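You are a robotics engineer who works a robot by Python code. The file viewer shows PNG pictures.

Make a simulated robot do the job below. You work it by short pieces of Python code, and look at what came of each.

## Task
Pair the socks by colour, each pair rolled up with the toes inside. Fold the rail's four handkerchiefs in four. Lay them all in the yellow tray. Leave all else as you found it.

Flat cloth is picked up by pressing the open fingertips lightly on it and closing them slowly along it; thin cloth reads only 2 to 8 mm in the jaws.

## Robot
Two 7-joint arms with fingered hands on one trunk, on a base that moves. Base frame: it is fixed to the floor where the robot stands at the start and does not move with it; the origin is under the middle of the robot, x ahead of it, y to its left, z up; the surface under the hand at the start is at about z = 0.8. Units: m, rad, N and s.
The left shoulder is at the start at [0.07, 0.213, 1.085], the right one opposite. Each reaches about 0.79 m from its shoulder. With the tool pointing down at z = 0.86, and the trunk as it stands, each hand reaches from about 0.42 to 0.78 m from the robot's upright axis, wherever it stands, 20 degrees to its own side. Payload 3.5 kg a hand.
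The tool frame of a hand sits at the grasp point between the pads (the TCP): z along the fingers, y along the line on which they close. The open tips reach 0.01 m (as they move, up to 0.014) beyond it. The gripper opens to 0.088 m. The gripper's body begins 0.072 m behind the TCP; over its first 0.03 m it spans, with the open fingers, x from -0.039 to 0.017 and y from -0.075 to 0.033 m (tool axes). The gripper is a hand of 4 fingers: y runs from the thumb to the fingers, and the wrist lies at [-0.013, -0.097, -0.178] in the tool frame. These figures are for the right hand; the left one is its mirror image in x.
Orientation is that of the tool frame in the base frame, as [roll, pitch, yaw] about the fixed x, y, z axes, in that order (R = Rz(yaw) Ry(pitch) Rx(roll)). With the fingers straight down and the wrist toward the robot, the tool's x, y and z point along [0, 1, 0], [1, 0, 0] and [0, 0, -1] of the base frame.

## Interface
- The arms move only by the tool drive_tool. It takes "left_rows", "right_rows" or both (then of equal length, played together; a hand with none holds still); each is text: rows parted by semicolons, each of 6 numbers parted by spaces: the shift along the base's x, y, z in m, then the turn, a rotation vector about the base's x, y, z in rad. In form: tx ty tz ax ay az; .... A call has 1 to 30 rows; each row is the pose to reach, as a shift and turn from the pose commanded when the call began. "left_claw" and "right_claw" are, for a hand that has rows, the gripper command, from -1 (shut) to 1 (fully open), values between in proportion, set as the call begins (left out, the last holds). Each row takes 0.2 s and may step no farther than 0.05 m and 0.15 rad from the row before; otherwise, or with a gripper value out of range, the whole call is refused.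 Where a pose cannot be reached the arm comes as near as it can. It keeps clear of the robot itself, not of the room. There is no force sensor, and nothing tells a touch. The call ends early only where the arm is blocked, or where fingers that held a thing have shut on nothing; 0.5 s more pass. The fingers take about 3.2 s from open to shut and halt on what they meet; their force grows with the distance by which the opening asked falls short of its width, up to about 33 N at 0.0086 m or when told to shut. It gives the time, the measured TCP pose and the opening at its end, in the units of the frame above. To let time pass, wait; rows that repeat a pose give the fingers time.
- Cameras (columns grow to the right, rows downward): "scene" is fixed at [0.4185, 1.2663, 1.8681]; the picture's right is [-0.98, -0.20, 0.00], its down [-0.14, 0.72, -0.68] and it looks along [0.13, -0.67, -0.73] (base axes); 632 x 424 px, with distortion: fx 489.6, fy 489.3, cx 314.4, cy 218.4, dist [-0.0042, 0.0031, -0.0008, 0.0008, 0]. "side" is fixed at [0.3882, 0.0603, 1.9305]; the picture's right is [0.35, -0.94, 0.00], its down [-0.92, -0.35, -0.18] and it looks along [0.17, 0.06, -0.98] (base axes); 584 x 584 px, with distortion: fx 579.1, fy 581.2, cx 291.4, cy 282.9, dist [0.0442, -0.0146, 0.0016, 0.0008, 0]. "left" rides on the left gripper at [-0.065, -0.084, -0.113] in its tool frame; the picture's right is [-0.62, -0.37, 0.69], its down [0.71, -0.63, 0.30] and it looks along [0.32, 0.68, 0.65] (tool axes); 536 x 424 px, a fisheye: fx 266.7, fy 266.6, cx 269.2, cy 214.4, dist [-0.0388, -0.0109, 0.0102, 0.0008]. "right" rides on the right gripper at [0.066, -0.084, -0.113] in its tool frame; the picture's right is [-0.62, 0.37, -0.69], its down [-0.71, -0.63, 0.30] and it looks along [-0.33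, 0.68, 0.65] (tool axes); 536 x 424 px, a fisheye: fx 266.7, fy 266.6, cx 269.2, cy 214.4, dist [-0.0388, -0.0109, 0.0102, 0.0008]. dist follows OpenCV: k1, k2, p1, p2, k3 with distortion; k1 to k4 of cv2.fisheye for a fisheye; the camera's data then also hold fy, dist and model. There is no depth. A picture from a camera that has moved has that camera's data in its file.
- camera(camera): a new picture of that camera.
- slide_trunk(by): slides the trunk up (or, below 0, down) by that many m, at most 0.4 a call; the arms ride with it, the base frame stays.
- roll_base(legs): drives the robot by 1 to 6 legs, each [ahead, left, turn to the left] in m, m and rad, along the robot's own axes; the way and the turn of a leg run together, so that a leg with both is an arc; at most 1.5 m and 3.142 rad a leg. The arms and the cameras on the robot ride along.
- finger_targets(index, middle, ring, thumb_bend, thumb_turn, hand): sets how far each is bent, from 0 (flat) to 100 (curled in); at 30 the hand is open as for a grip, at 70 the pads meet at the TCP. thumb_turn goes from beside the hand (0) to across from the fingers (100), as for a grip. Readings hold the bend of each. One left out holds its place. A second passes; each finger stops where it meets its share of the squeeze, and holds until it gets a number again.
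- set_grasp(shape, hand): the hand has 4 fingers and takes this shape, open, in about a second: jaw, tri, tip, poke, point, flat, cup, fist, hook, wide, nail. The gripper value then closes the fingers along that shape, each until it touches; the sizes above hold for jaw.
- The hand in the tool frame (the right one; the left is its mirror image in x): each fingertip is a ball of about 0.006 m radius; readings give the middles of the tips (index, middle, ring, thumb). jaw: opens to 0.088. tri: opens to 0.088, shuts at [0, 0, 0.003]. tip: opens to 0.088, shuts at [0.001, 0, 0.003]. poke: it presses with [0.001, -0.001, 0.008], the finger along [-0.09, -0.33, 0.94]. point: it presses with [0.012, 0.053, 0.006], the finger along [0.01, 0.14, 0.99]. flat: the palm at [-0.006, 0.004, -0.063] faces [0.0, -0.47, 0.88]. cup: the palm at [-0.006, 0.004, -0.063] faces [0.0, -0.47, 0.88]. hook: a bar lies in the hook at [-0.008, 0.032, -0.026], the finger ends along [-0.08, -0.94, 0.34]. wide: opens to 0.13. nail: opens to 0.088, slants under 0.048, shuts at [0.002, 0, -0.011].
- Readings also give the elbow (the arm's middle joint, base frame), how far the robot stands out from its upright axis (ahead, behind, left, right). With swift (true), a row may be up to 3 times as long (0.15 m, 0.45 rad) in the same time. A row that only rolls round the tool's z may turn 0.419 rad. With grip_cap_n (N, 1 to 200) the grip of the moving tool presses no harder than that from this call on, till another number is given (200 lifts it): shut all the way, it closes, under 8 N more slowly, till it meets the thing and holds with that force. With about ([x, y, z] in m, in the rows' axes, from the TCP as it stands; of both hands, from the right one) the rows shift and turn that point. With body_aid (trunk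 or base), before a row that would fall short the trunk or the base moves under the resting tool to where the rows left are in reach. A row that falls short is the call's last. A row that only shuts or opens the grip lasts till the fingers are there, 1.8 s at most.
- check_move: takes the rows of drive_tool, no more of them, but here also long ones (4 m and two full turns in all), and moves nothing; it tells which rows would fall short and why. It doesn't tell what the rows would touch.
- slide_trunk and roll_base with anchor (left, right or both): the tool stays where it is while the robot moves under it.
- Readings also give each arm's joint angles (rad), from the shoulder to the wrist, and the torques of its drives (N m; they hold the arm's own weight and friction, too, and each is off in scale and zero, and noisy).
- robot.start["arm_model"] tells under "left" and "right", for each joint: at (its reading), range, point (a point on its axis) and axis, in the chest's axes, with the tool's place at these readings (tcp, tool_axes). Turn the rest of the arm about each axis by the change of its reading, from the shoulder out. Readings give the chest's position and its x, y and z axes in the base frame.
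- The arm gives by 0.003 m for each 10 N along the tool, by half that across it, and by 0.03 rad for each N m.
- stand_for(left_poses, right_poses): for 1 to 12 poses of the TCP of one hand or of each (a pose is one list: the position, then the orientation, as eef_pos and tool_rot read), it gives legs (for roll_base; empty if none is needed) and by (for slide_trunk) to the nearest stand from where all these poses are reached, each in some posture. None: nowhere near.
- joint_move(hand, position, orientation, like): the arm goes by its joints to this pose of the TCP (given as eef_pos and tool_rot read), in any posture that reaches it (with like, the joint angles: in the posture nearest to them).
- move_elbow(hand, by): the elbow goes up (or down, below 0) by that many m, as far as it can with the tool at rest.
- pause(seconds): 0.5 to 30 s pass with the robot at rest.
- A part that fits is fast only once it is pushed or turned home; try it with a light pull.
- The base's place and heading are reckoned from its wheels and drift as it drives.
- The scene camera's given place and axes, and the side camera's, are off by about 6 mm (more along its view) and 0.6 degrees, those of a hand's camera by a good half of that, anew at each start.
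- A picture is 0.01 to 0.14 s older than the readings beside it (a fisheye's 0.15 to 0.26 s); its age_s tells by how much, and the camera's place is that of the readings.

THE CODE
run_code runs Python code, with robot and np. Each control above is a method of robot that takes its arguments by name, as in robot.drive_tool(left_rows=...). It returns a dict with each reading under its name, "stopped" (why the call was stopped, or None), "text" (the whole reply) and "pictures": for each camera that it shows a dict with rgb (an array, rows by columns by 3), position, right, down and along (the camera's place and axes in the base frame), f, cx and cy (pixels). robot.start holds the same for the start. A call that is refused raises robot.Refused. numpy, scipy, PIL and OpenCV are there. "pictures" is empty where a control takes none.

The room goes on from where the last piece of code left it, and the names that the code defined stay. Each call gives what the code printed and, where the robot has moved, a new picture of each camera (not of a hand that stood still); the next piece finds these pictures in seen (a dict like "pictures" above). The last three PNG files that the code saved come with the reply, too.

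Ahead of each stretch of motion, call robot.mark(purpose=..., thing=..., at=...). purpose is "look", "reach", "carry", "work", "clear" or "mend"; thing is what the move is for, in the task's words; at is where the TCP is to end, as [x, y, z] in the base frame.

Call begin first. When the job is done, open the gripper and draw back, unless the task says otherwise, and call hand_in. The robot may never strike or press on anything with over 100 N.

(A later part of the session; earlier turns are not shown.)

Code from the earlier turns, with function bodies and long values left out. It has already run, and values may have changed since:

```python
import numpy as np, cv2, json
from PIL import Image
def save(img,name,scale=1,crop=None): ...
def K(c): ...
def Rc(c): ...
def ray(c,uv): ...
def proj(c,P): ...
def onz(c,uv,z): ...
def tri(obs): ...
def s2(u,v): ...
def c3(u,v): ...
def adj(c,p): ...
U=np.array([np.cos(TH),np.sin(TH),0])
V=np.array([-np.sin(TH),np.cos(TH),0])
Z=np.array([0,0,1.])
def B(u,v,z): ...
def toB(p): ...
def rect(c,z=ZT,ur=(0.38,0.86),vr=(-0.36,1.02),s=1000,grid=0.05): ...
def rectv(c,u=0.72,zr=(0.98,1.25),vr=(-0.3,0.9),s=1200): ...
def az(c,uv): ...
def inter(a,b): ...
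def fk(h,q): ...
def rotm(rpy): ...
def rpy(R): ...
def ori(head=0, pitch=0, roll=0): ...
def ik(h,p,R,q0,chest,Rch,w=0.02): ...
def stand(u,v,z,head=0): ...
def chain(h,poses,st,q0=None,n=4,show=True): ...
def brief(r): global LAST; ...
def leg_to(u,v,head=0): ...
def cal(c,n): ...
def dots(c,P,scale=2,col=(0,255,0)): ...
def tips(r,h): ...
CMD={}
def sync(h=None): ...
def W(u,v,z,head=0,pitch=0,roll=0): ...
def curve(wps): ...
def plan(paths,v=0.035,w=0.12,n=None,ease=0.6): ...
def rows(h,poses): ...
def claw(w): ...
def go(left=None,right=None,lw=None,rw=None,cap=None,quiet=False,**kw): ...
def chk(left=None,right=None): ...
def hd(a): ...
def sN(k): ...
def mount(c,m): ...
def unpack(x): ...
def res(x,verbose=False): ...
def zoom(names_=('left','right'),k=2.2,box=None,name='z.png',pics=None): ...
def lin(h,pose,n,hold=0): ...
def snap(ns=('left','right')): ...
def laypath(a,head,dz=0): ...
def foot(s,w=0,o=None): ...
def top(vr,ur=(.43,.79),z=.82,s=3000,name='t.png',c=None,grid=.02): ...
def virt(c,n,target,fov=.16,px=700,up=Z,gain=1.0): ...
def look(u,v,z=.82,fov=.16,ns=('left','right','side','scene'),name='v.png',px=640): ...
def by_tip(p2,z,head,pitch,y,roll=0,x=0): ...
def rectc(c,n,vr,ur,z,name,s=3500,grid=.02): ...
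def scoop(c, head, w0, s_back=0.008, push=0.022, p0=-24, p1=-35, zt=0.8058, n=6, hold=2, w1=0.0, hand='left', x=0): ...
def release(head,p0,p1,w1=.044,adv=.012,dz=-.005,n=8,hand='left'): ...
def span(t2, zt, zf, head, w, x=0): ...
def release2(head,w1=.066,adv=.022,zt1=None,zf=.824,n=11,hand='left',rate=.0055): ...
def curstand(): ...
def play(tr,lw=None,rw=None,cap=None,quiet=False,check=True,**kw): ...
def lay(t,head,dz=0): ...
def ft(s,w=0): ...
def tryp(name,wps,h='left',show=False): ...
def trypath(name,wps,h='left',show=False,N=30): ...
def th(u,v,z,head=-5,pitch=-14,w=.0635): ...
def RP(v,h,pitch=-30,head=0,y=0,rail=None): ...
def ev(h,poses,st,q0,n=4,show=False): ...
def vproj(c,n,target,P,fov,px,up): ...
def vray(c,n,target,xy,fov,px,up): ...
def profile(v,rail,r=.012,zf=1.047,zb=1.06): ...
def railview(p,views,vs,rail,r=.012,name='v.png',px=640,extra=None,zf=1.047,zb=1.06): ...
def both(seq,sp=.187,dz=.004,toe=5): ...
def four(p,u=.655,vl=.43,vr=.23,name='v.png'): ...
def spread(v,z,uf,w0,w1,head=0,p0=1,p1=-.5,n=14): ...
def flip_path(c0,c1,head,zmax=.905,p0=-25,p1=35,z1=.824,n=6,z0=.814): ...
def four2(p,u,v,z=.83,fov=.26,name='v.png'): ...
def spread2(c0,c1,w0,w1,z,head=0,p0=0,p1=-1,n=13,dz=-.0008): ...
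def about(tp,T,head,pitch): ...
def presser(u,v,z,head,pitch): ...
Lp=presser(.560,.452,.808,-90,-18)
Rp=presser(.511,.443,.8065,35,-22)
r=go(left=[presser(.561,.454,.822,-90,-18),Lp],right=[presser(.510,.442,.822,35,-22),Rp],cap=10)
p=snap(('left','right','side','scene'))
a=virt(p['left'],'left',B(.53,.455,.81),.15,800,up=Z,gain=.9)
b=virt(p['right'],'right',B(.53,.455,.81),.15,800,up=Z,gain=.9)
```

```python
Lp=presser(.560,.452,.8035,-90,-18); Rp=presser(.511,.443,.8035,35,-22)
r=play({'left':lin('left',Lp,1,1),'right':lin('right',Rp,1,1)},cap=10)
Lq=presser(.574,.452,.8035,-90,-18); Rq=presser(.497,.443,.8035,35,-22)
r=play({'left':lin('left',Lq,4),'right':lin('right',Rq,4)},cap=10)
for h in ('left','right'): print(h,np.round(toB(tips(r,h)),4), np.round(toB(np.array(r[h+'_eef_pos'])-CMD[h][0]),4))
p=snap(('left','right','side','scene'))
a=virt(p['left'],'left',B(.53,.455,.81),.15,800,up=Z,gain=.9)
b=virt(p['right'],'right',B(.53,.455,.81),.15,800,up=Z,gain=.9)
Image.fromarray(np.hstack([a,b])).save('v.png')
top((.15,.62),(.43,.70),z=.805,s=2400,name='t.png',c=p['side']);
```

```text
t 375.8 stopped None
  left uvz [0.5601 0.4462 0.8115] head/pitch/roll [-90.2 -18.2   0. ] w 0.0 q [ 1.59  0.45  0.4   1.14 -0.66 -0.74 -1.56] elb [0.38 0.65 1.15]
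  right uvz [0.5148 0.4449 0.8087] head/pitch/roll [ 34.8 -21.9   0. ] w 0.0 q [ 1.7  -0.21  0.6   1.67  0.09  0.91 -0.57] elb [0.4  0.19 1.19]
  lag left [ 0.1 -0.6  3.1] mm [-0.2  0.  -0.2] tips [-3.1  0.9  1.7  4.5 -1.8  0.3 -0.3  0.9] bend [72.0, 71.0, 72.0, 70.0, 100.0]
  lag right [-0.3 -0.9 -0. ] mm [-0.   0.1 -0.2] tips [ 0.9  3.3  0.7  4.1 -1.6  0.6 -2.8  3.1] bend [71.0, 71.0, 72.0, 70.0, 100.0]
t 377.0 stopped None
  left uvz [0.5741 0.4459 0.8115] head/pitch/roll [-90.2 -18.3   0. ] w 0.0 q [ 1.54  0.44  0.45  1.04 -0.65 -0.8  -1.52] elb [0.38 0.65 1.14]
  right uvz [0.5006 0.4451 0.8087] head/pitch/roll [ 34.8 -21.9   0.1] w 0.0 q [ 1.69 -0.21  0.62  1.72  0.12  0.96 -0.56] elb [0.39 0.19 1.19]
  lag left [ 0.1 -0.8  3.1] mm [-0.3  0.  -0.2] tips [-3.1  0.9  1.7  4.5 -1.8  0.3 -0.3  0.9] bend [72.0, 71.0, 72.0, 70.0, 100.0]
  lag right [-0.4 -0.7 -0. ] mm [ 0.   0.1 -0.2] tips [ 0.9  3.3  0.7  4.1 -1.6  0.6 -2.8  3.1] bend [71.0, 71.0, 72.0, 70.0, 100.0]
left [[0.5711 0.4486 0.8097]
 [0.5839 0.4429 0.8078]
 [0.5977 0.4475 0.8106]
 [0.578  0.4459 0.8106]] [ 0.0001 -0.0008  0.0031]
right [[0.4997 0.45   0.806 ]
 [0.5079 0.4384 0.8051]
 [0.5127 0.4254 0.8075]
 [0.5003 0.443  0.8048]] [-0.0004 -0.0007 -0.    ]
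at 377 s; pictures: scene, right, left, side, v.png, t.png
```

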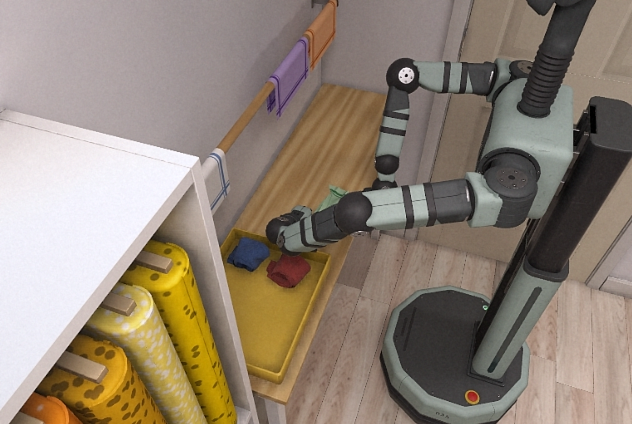

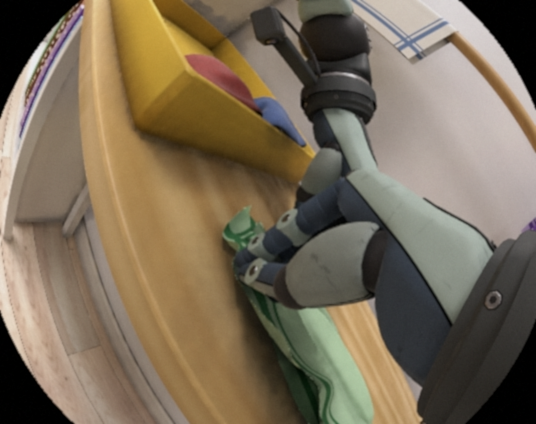

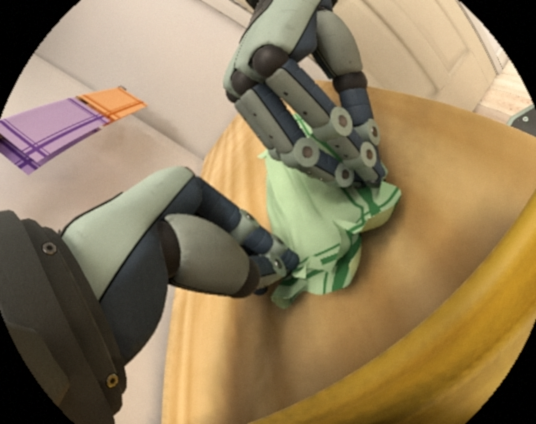

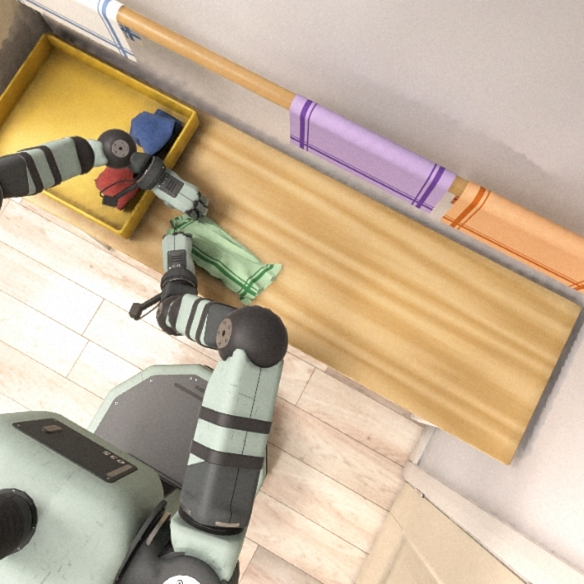

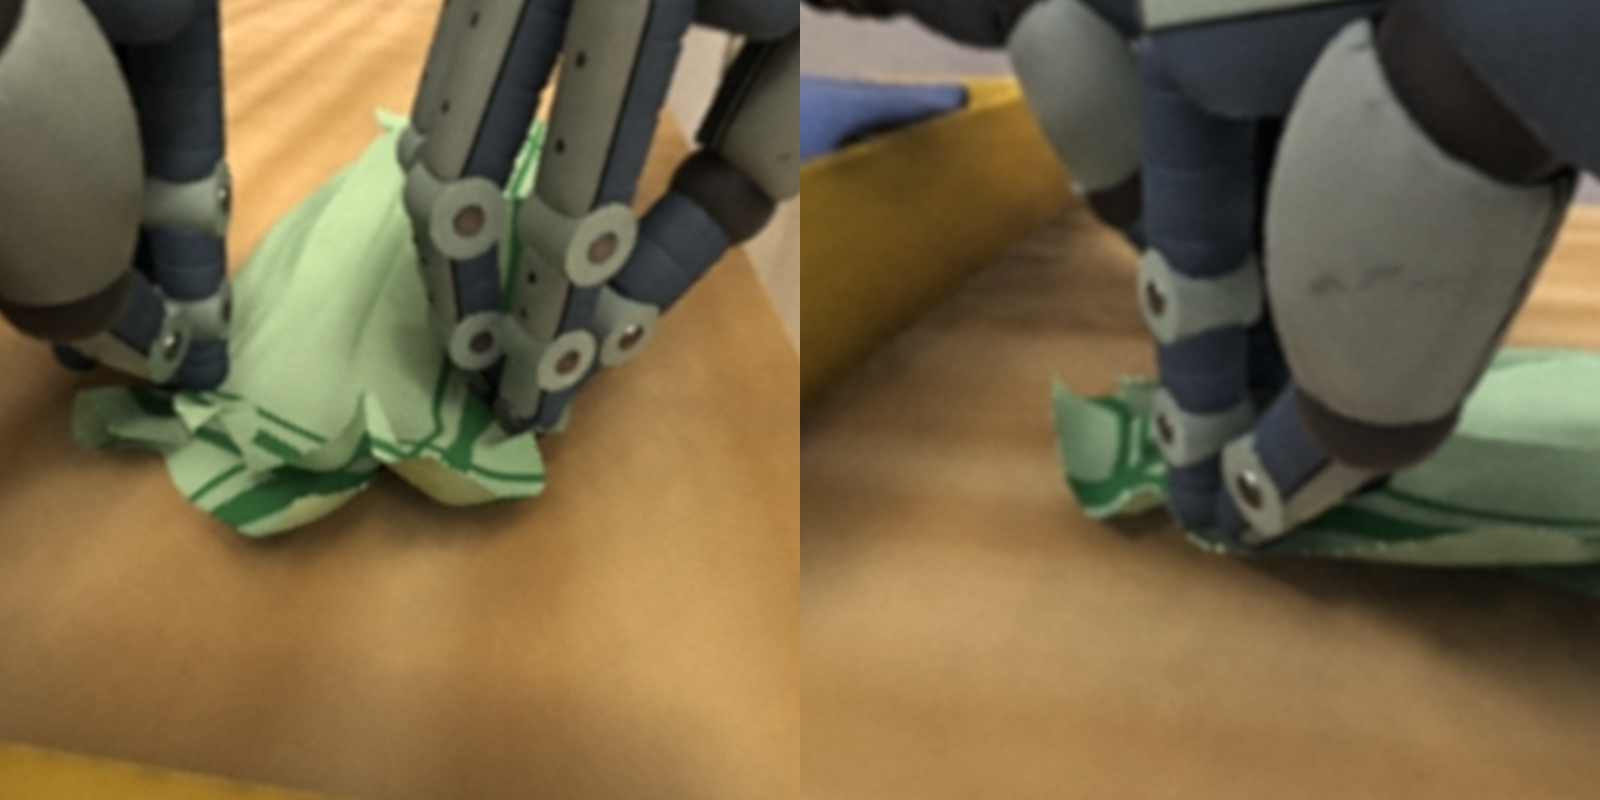

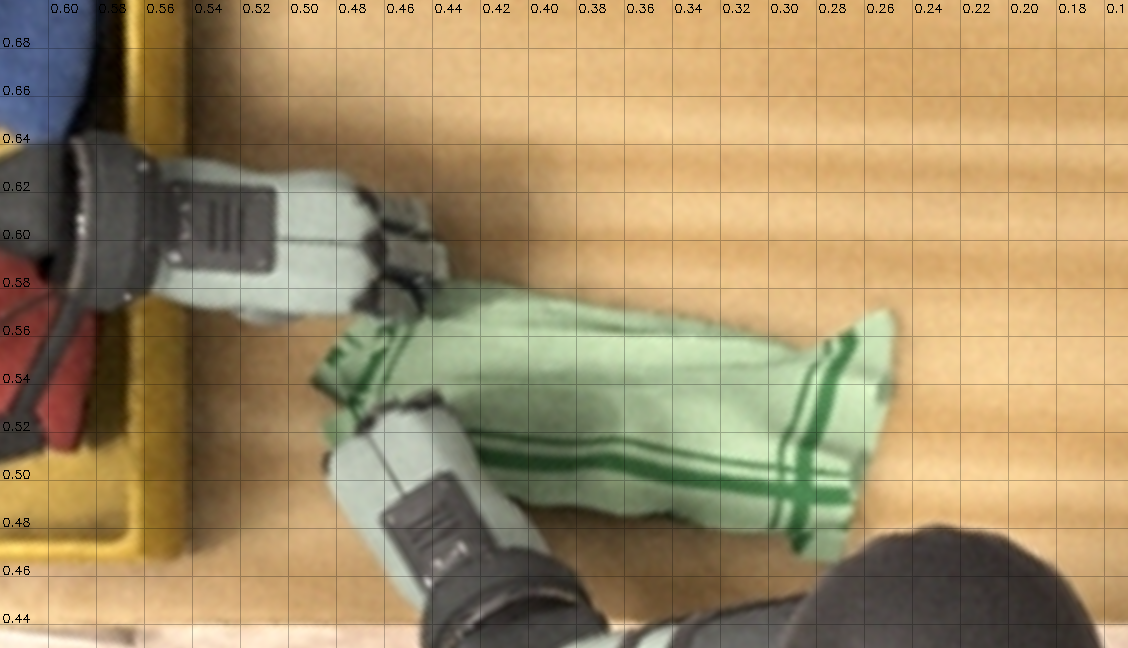

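```python
a=virt(p['left'],'left',B(.55,.475,.81),.09,800,up=Z,gain=1.0)
b=virt(p['side'],'side',B(.54,.46,.81),.13,800,up=U,gain=1.0)
Image.fromarray(np.hstack([a,b])).save('v.png')
rectc(p['left'],'left',(.38,.52),(.47,.61),.807,'t.png',s=7000,grid=.01)
```

```text
at 377 s; pictures: v.png, t.png
```

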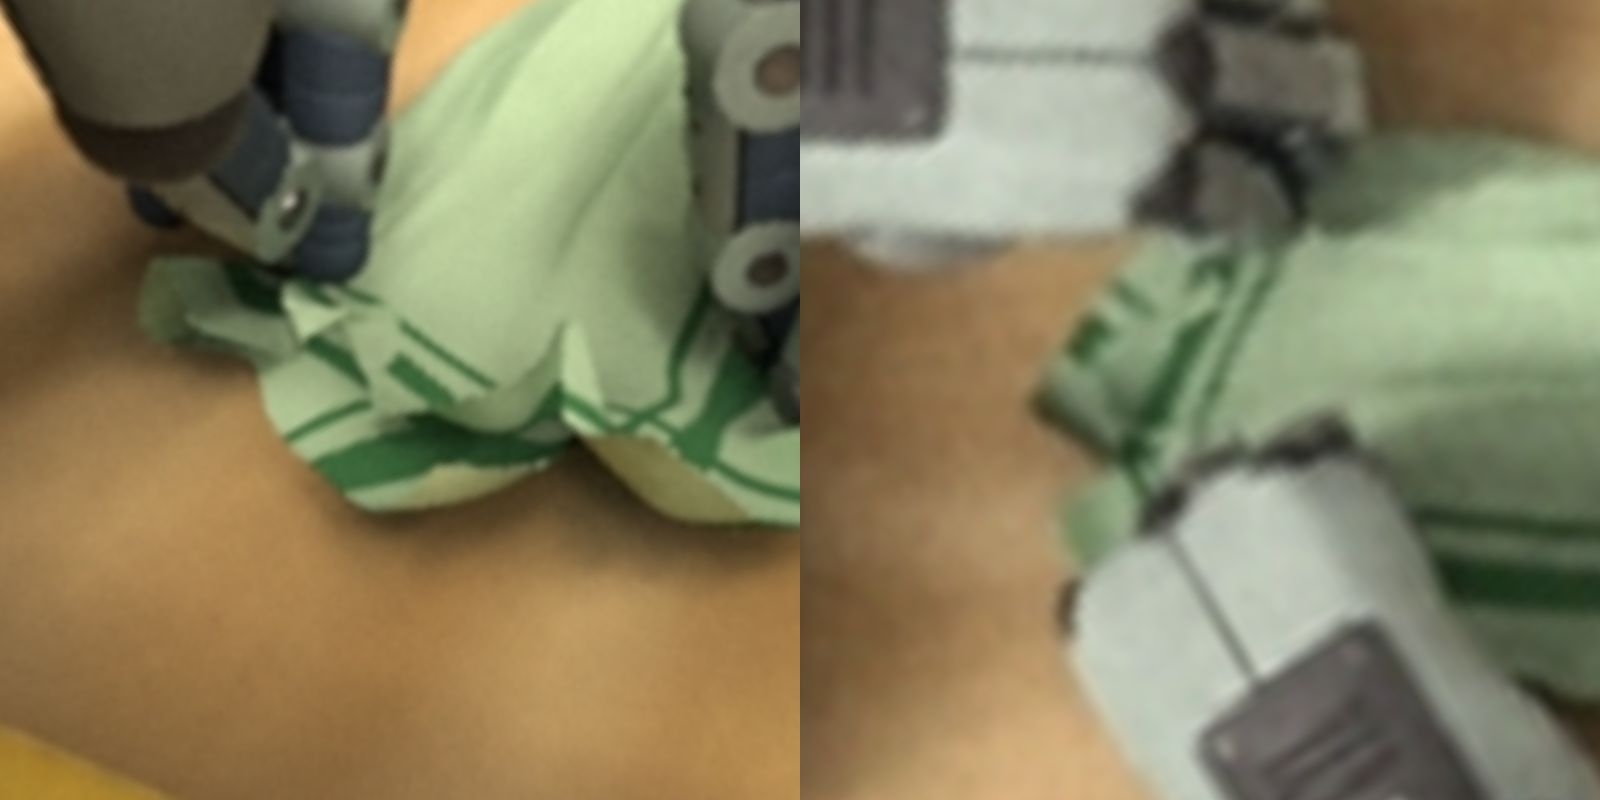

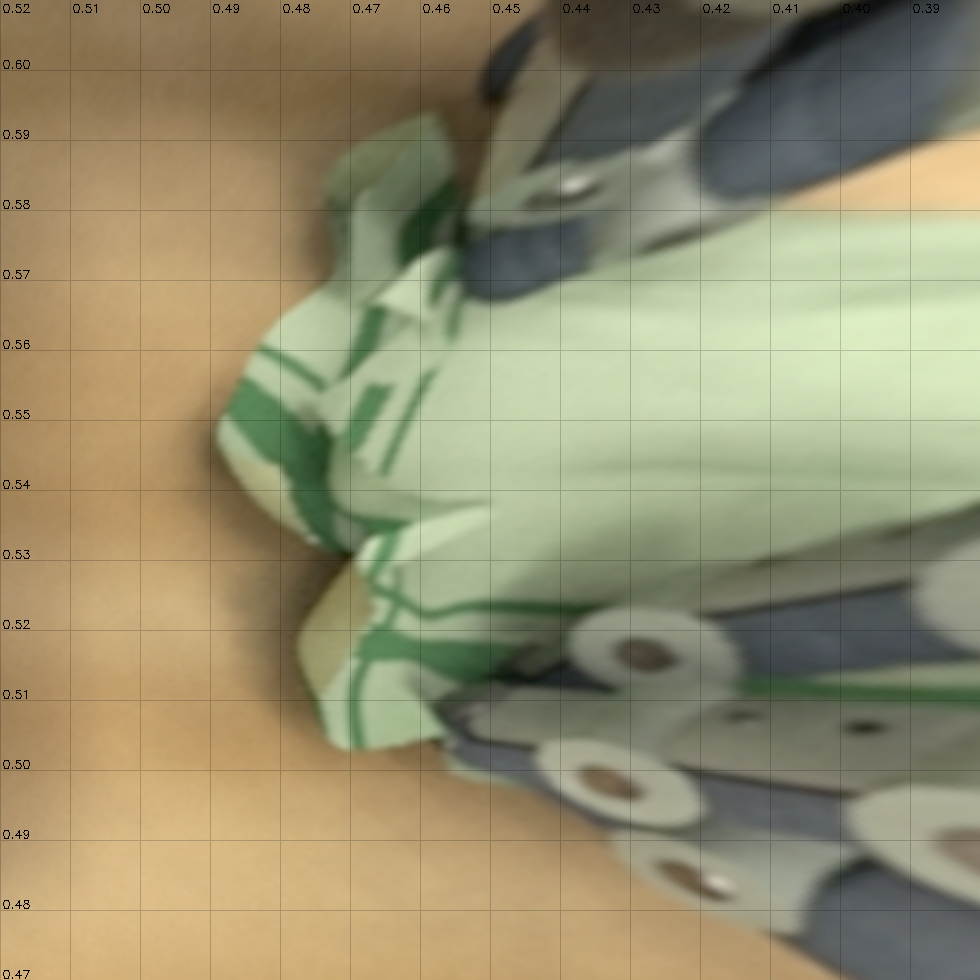

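```python
Lw=[presser(.573,.456,.826,-90,-20),presser(.556,.488,.83,-90,-32),presser(.549,.487,.820,-90,-33)]
Rw=[presser(.497,.438,.826,33,-22),presser(.54,.42,.83,20,-22),presser(.570,.428,.822,12,-22)]
trypath('L',Lw,'left');trypath('R',Rw,'right')
robot.mark(purpose='mend',thing='green handkerchief',at=Lw[-1][0].tolist())
r=go(left=Lw,right=Rw,cap=10)
for h in ('left','right'): print(h,np.round(toB(tips(r,h)),4))
p=snap(('left','right','side','scene'))
a=virt(p['left'],'left',B(.54,.465,.81),.15,800,up=Z,gain=.9)
b=virt(p['right'],'right',B(.54,.465,.81),.15,800,up=Z,gain=.9)
Image.fromarray(np.hstack([a,b])).save('v.png')
rectc(p['left'],'left',(.38,.52),(.47,.61),.807,'t.png',s=7000,grid=.01)
```

```text
L : every row is in reach
R : every row is in reach
t 381.4 stopped None
  left uvz [0.5498 0.483  0.8254] head/pitch/roll [-90.1 -33.    0. ] w 0.0 q [ 1.34  0.63  0.7   0.96 -0.85 -1.02 -1.5 ] elb [0.35 0.69 1.1 ]
  right uvz [0.5749 0.428  0.827 ] head/pitch/roll [ 12.1 -21.7   0.1] w 0.0 q [ 1.51 -0.13  1.02  1.44  0.73  1.   -0.34] elb [0.4  0.17 1.14]
  lag left [ 0.8 -0.2 -0.7] mm [ 0.  -0.  -0.1] tips [-0.2  1.8  3.3  3.5  2.6 -0.2 -1.9  0.5] bend [71.0, 70.0, 71.0, 72.0, 100.0]
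  lag right [ 0.1 -1.  -0.2] mm [0.  0.3 0.1] tips [ 4.   2.9  1.3  3.5  2.3  0.5 -3.5  0.7] bend [70.0, 71.0, 71.0, 71.0, 100.0]
left [[0.5427 0.4822 0.8238]
 [0.5605 0.4783 0.8243]
 [0.5731 0.4809 0.827 ]
 [0.5517 0.4843 0.8239]]
right [[0.5783 0.4351 0.8258]
 [0.5794 0.4188 0.8242]
 [0.5822 0.4052 0.8273]
 [0.5722 0.4266 0.8251]]
at 381 s; pictures: scene, right, left, side, v.png, t.png
```

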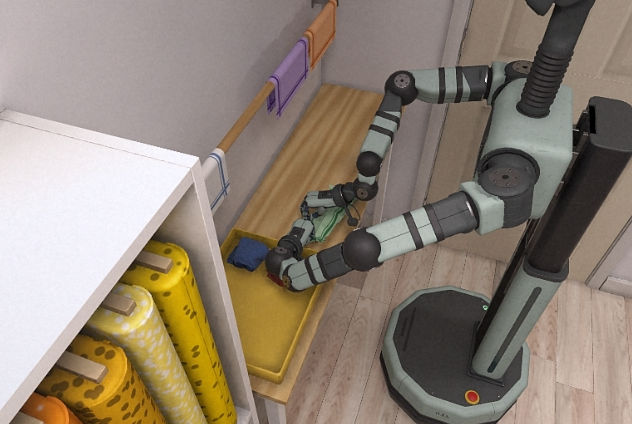

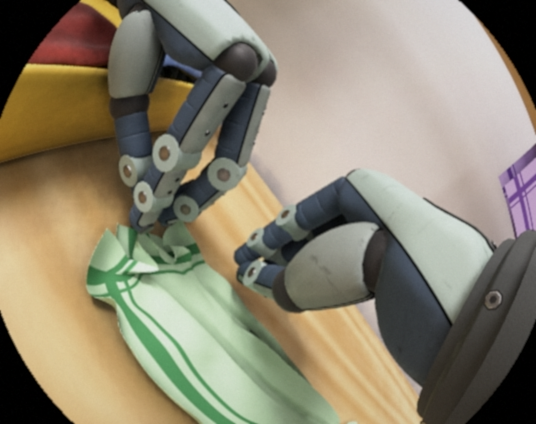

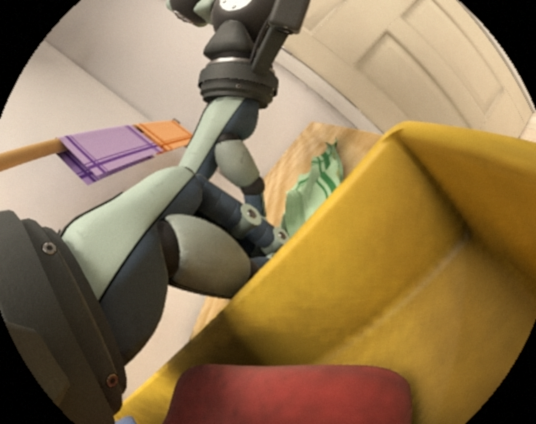

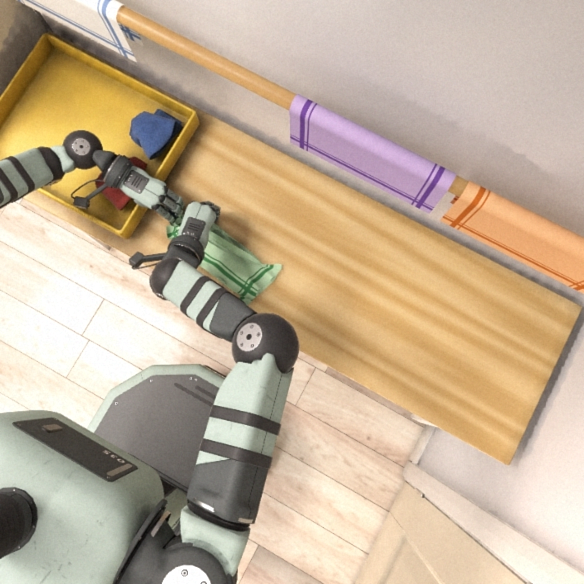

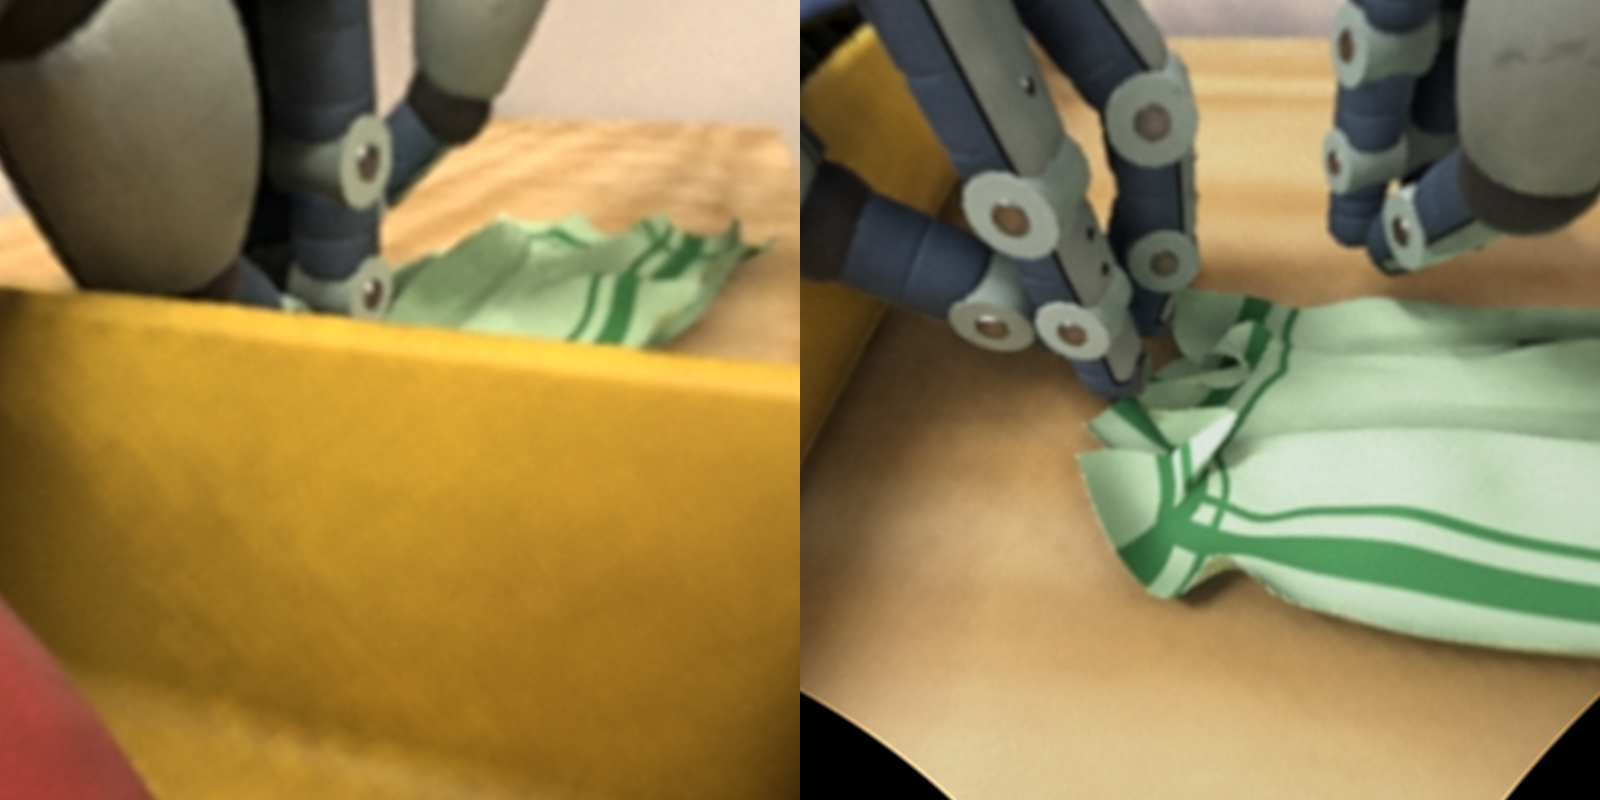

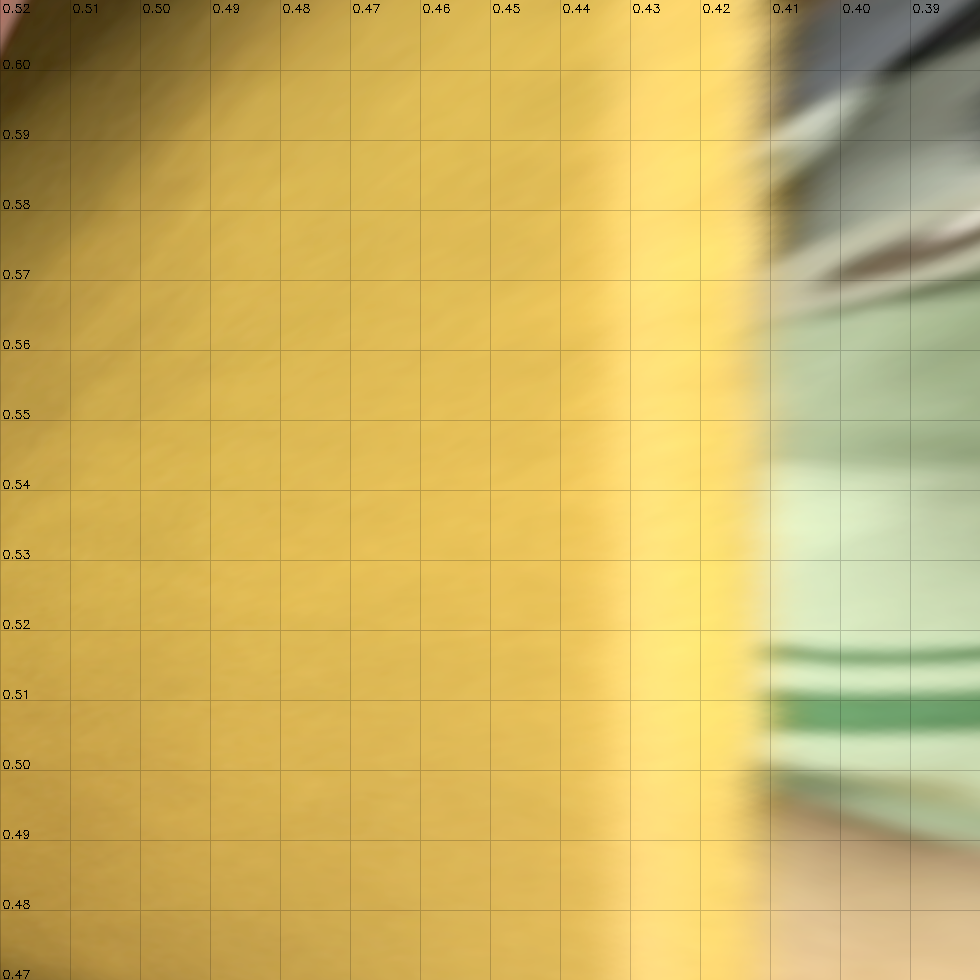

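```python
def uplane(c,n,u,vr,zr,s=5000,name='t.png',grid=.01):
    c=cal(c,n)
    vs=np.arange(vr[1],vr[0],-1/s); zs=np.arange(zr[1],zr[0],-1/s)
    vv,zz=np.meshgrid(vs,zs); P=u*U+vv[...,None]*V+zz[...,None]*Z
    q=proj(c,P.reshape(-1,3)).reshape(len(zs),len(vs),2).astype(np.float32)
    im=cv2.remap(c['rgb'],q[...,0],q[...,1],cv2.INTER_CUBIC).copy()
    for v_ in np.arange(np.ceil(vr[0]/grid)*grid,vr[1],grid):
        x=int((vr[1]-v_)*s); cv2.line(im,(x,0),(x,im.shape[0]),(90,90,90),1); cv2.putText(im,'%.2f'%v_,(x+2,12),0,.4,(0,0,0),1)
    for z_ in np.arange(np.ceil(zr[0]/grid)*grid,zr[1],grid):
        y=int((zr[1]-z_)*s); cv2.line(im,(0,y),(im.shape[1],y),(90,90,90),1); cv2.putText(im,'%.2f'%z_,(2,y-2),0,.4,(0,0,0),1)
    Image.fromarray(im).save(name)
uplane(p['right'],'right',.548,(.42,.60),(.79,.94))
rectc(p['right'],'right',(.38,.52),(.47,.61),.807,'s.png',s=7000,grid=.01)
```

```text
at 381 s; pictures: t.png, s.png
```

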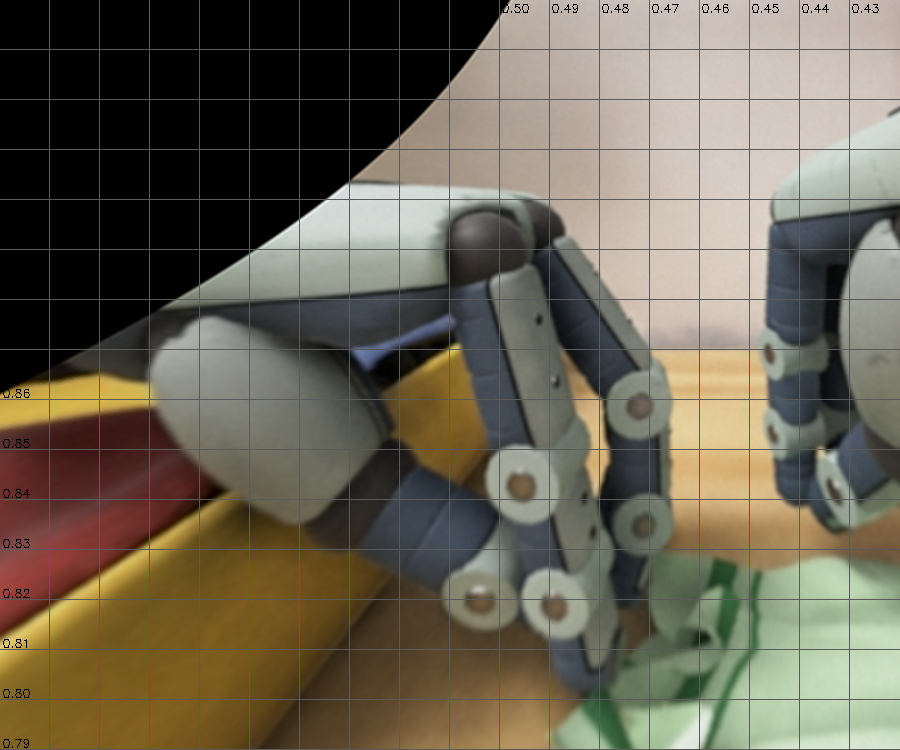

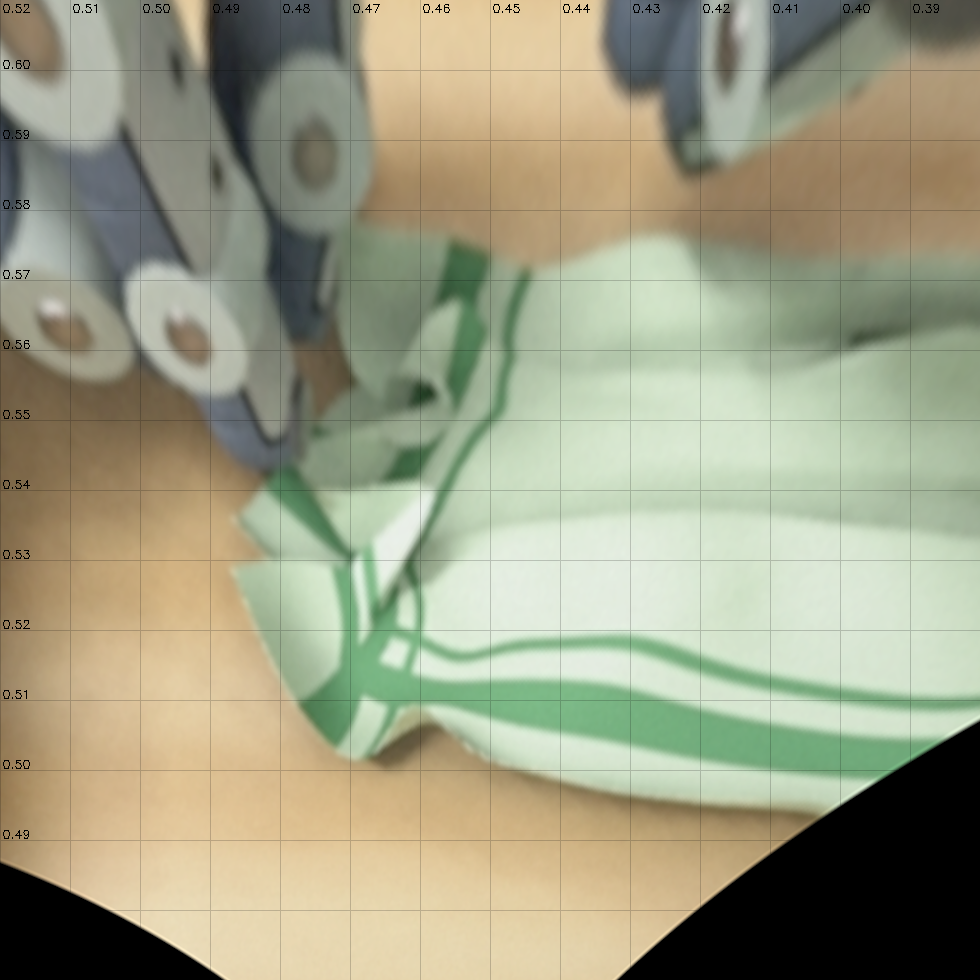

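```python
Lw=[presser(.546,.485,.822,-90,-14),presser(.542,.483,.8045,-90,-10)]
Rw=[presser(.565,.436,.818,12,-22),presser(.562,.438,.8015,12,-22)]
r=go(left=Lw,right=Rw,cap=10)
p0=snap(('left','right'))
r=play({'left':lin('left',presser(.512,.489,.8045,-90,-10),5)},cap=10)
for h in ('left','right'): print(h,np.round(toB(tips(r,h)),4))
p=snap(('left','right','side','scene'))
ims=[virt(q[n],n,B(.54,.465,.81),.15,700,up=Z,gain=.9) for q in (p0,p) for n in ('left','right')]
Image.fromarray(np.vstack([np.hstack(ims[:2]),np.hstack(ims[2:])])).save('v.png')
```

```text
t 382.9 stopped None
  left uvz [0.5427 0.4763 0.8117] head/pitch/roll [-89.9 -10.2   0. ] w 0.0 q [ 1.74  0.44  0.25  1.32 -0.57 -0.65 -1.62] elb [0.38 0.65 1.19]
  right uvz [0.5665 0.4383 0.8081] head/pitch/roll [ 12.1 -21.9   0.2] w 0.0 q [ 1.46 -0.18  0.98  1.39  0.7   1.01 -0.35] elb [0.39 0.18 1.13]
  lag left [ 0.7 -0.8  3.1] mm [-0.2 -0.   0.1] tips [-3.6  2.   2.3  4.1 -1.2 -0.8 -0.1  0.7] bend [72.0, 71.0, 72.0, 73.0, 100.0]
  lag right [-0.3 -0.7  1.4] mm [0.2 0.1 0.1] tips [ 2.1  3.1  1.7  3.3 -0.1 -0.4 -2.7  0.9] bend [70.0, 71.0, 72.0, 71.0, 100.0]
t 384.6 stopped None
  left uvz [0.5135 0.4824 0.8113] head/pitch/roll [-89.9 -10.2   0.2] w 0.0 q [ 1.81  0.47  0.18  1.48 -0.58 -0.56 -1.69] elb [0.37 0.66 1.21]
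  right uvz [0.5665 0.4393 0.8082] head/pitch/roll [ 12.2 -21.9   0.2] w 0.0 q [ 1.46 -0.18  0.99  1.39  0.7   1.01 -0.35] elb [0.39 0.18 1.13]
  lag left [ 1.5 -0.8  2.7] mm [-0.2 -0.2  0.1] tips [-4.5  1.   1.8  3.9 -2.2  0.1  0.1  1.2] bend [72.0, 71.0, 72.0, 70.0, 100.0]
left [[0.5067 0.4866 0.8095]
 [0.5241 0.4799 0.8078]
 [0.5372 0.4846 0.8109]
 [0.5159 0.4821 0.8101]]
right [[0.5646 0.4453 0.8057]
 [0.569  0.4293 0.8036]
 [0.5689 0.4169 0.8074]
 [0.567  0.4378 0.8073]]
at 385 s; pictures: scene, right, left, side, v.png
```

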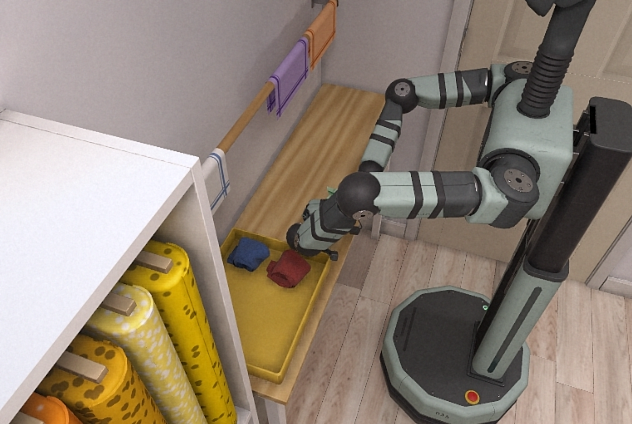

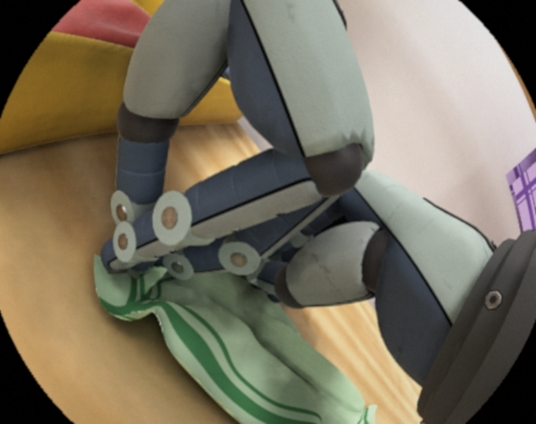

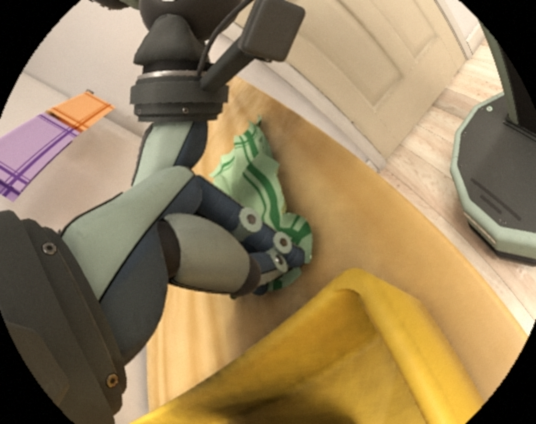

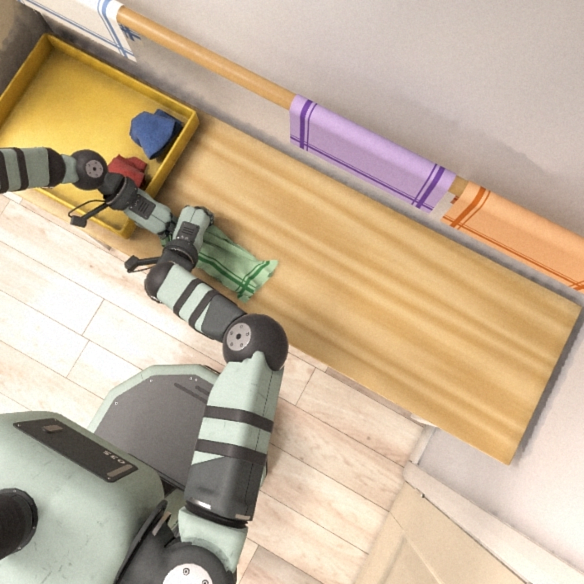

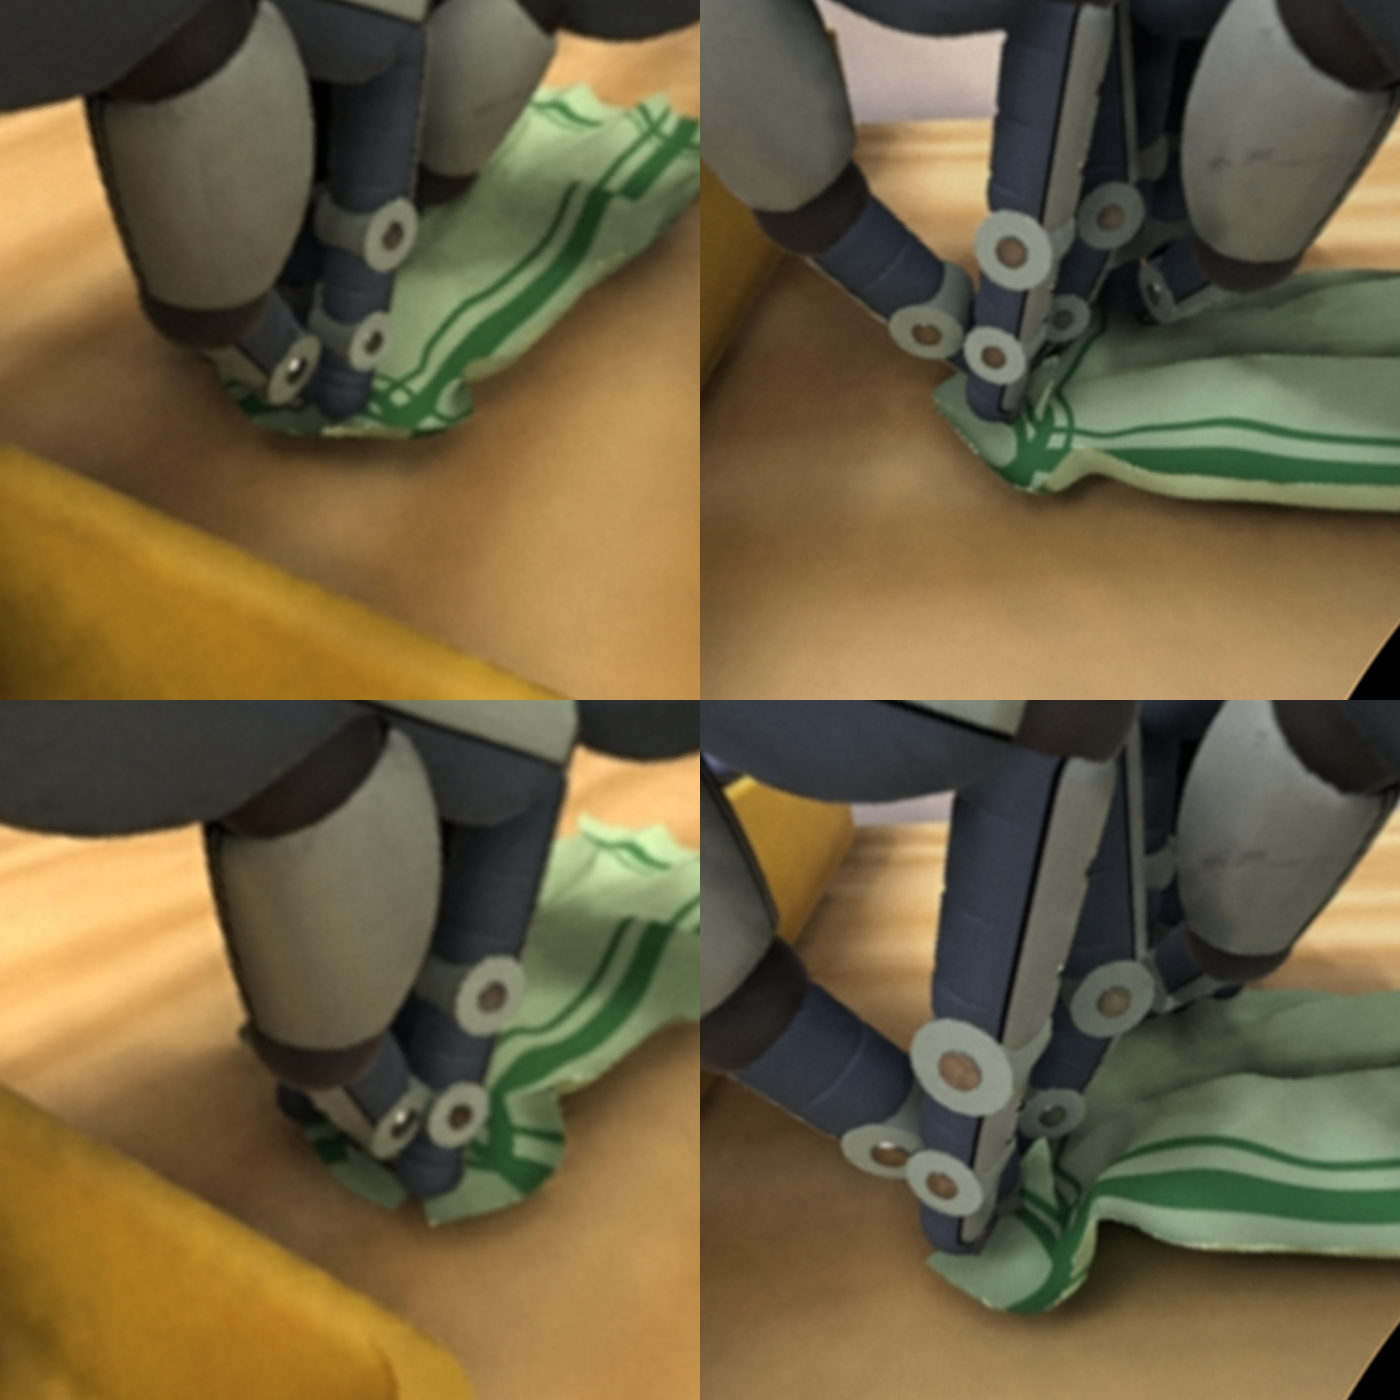

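```python
Lw=[presser(.514,.489,.835,-90,-10),W(.53,.50,.90,-90,-10)]
Rw=[presser(.562,.438,.83,12,-22),W(.55,.38,.87,8,-18),W(.53,.22,.90,0,-12)]
robot.mark(purpose='clear',thing='green handkerchief',at=Lw[-1][0].tolist())
r=go(left=Lw,right=Rw,cap=10)
p=snap(('left','right','side','scene'))
four2(p,.53,.42,.81,.26)
top((.15,.62),(.43,.70),z=.805,s=2400,name='t.png',c=p['side']);
rectc(p['left'],'left',(.30,.52),(.46,.60),.807,'s.png',s=5000)
```

```text
t 387.8 stopped None
  left uvz [0.5302 0.4998 0.9001] head/pitch/roll [-89.9 -10.1  -0.2] w 0.0 q [ 2.06  0.51  0.13  1.55 -0.56 -0.71 -1.6 ] elb [0.35 0.67 1.27]
  right uvz [0.5299 0.2181 0.9002] head/pitch/roll [  0.  -12.1   0.1] w 0.0 q [1.85 0.38 1.   2.13 1.16 0.86 0.16] elb [0.39 0.02 1.24]
  lag left [ 0.2 -0.2  0.1] mm [-0.1  0.2  0.1] tips [-1.2  1.9  3.7  4.2  1.8  0.3 -1.9 -0.2] bend [71.0, 71.0, 71.0, 73.0, 100.0]
  lag right [-0.1 -1.9  0.2] mm [ 0.1 -0.1  0. ] tips [ 0.6  3.2  2.8  3.9  2.4  0.4 -1.7  1.2] bend [71.0, 71.0, 71.0, 73.0, 100.0]
at 388 s; pictures: scene, right, left, side, v.png, t.png, s.png
```

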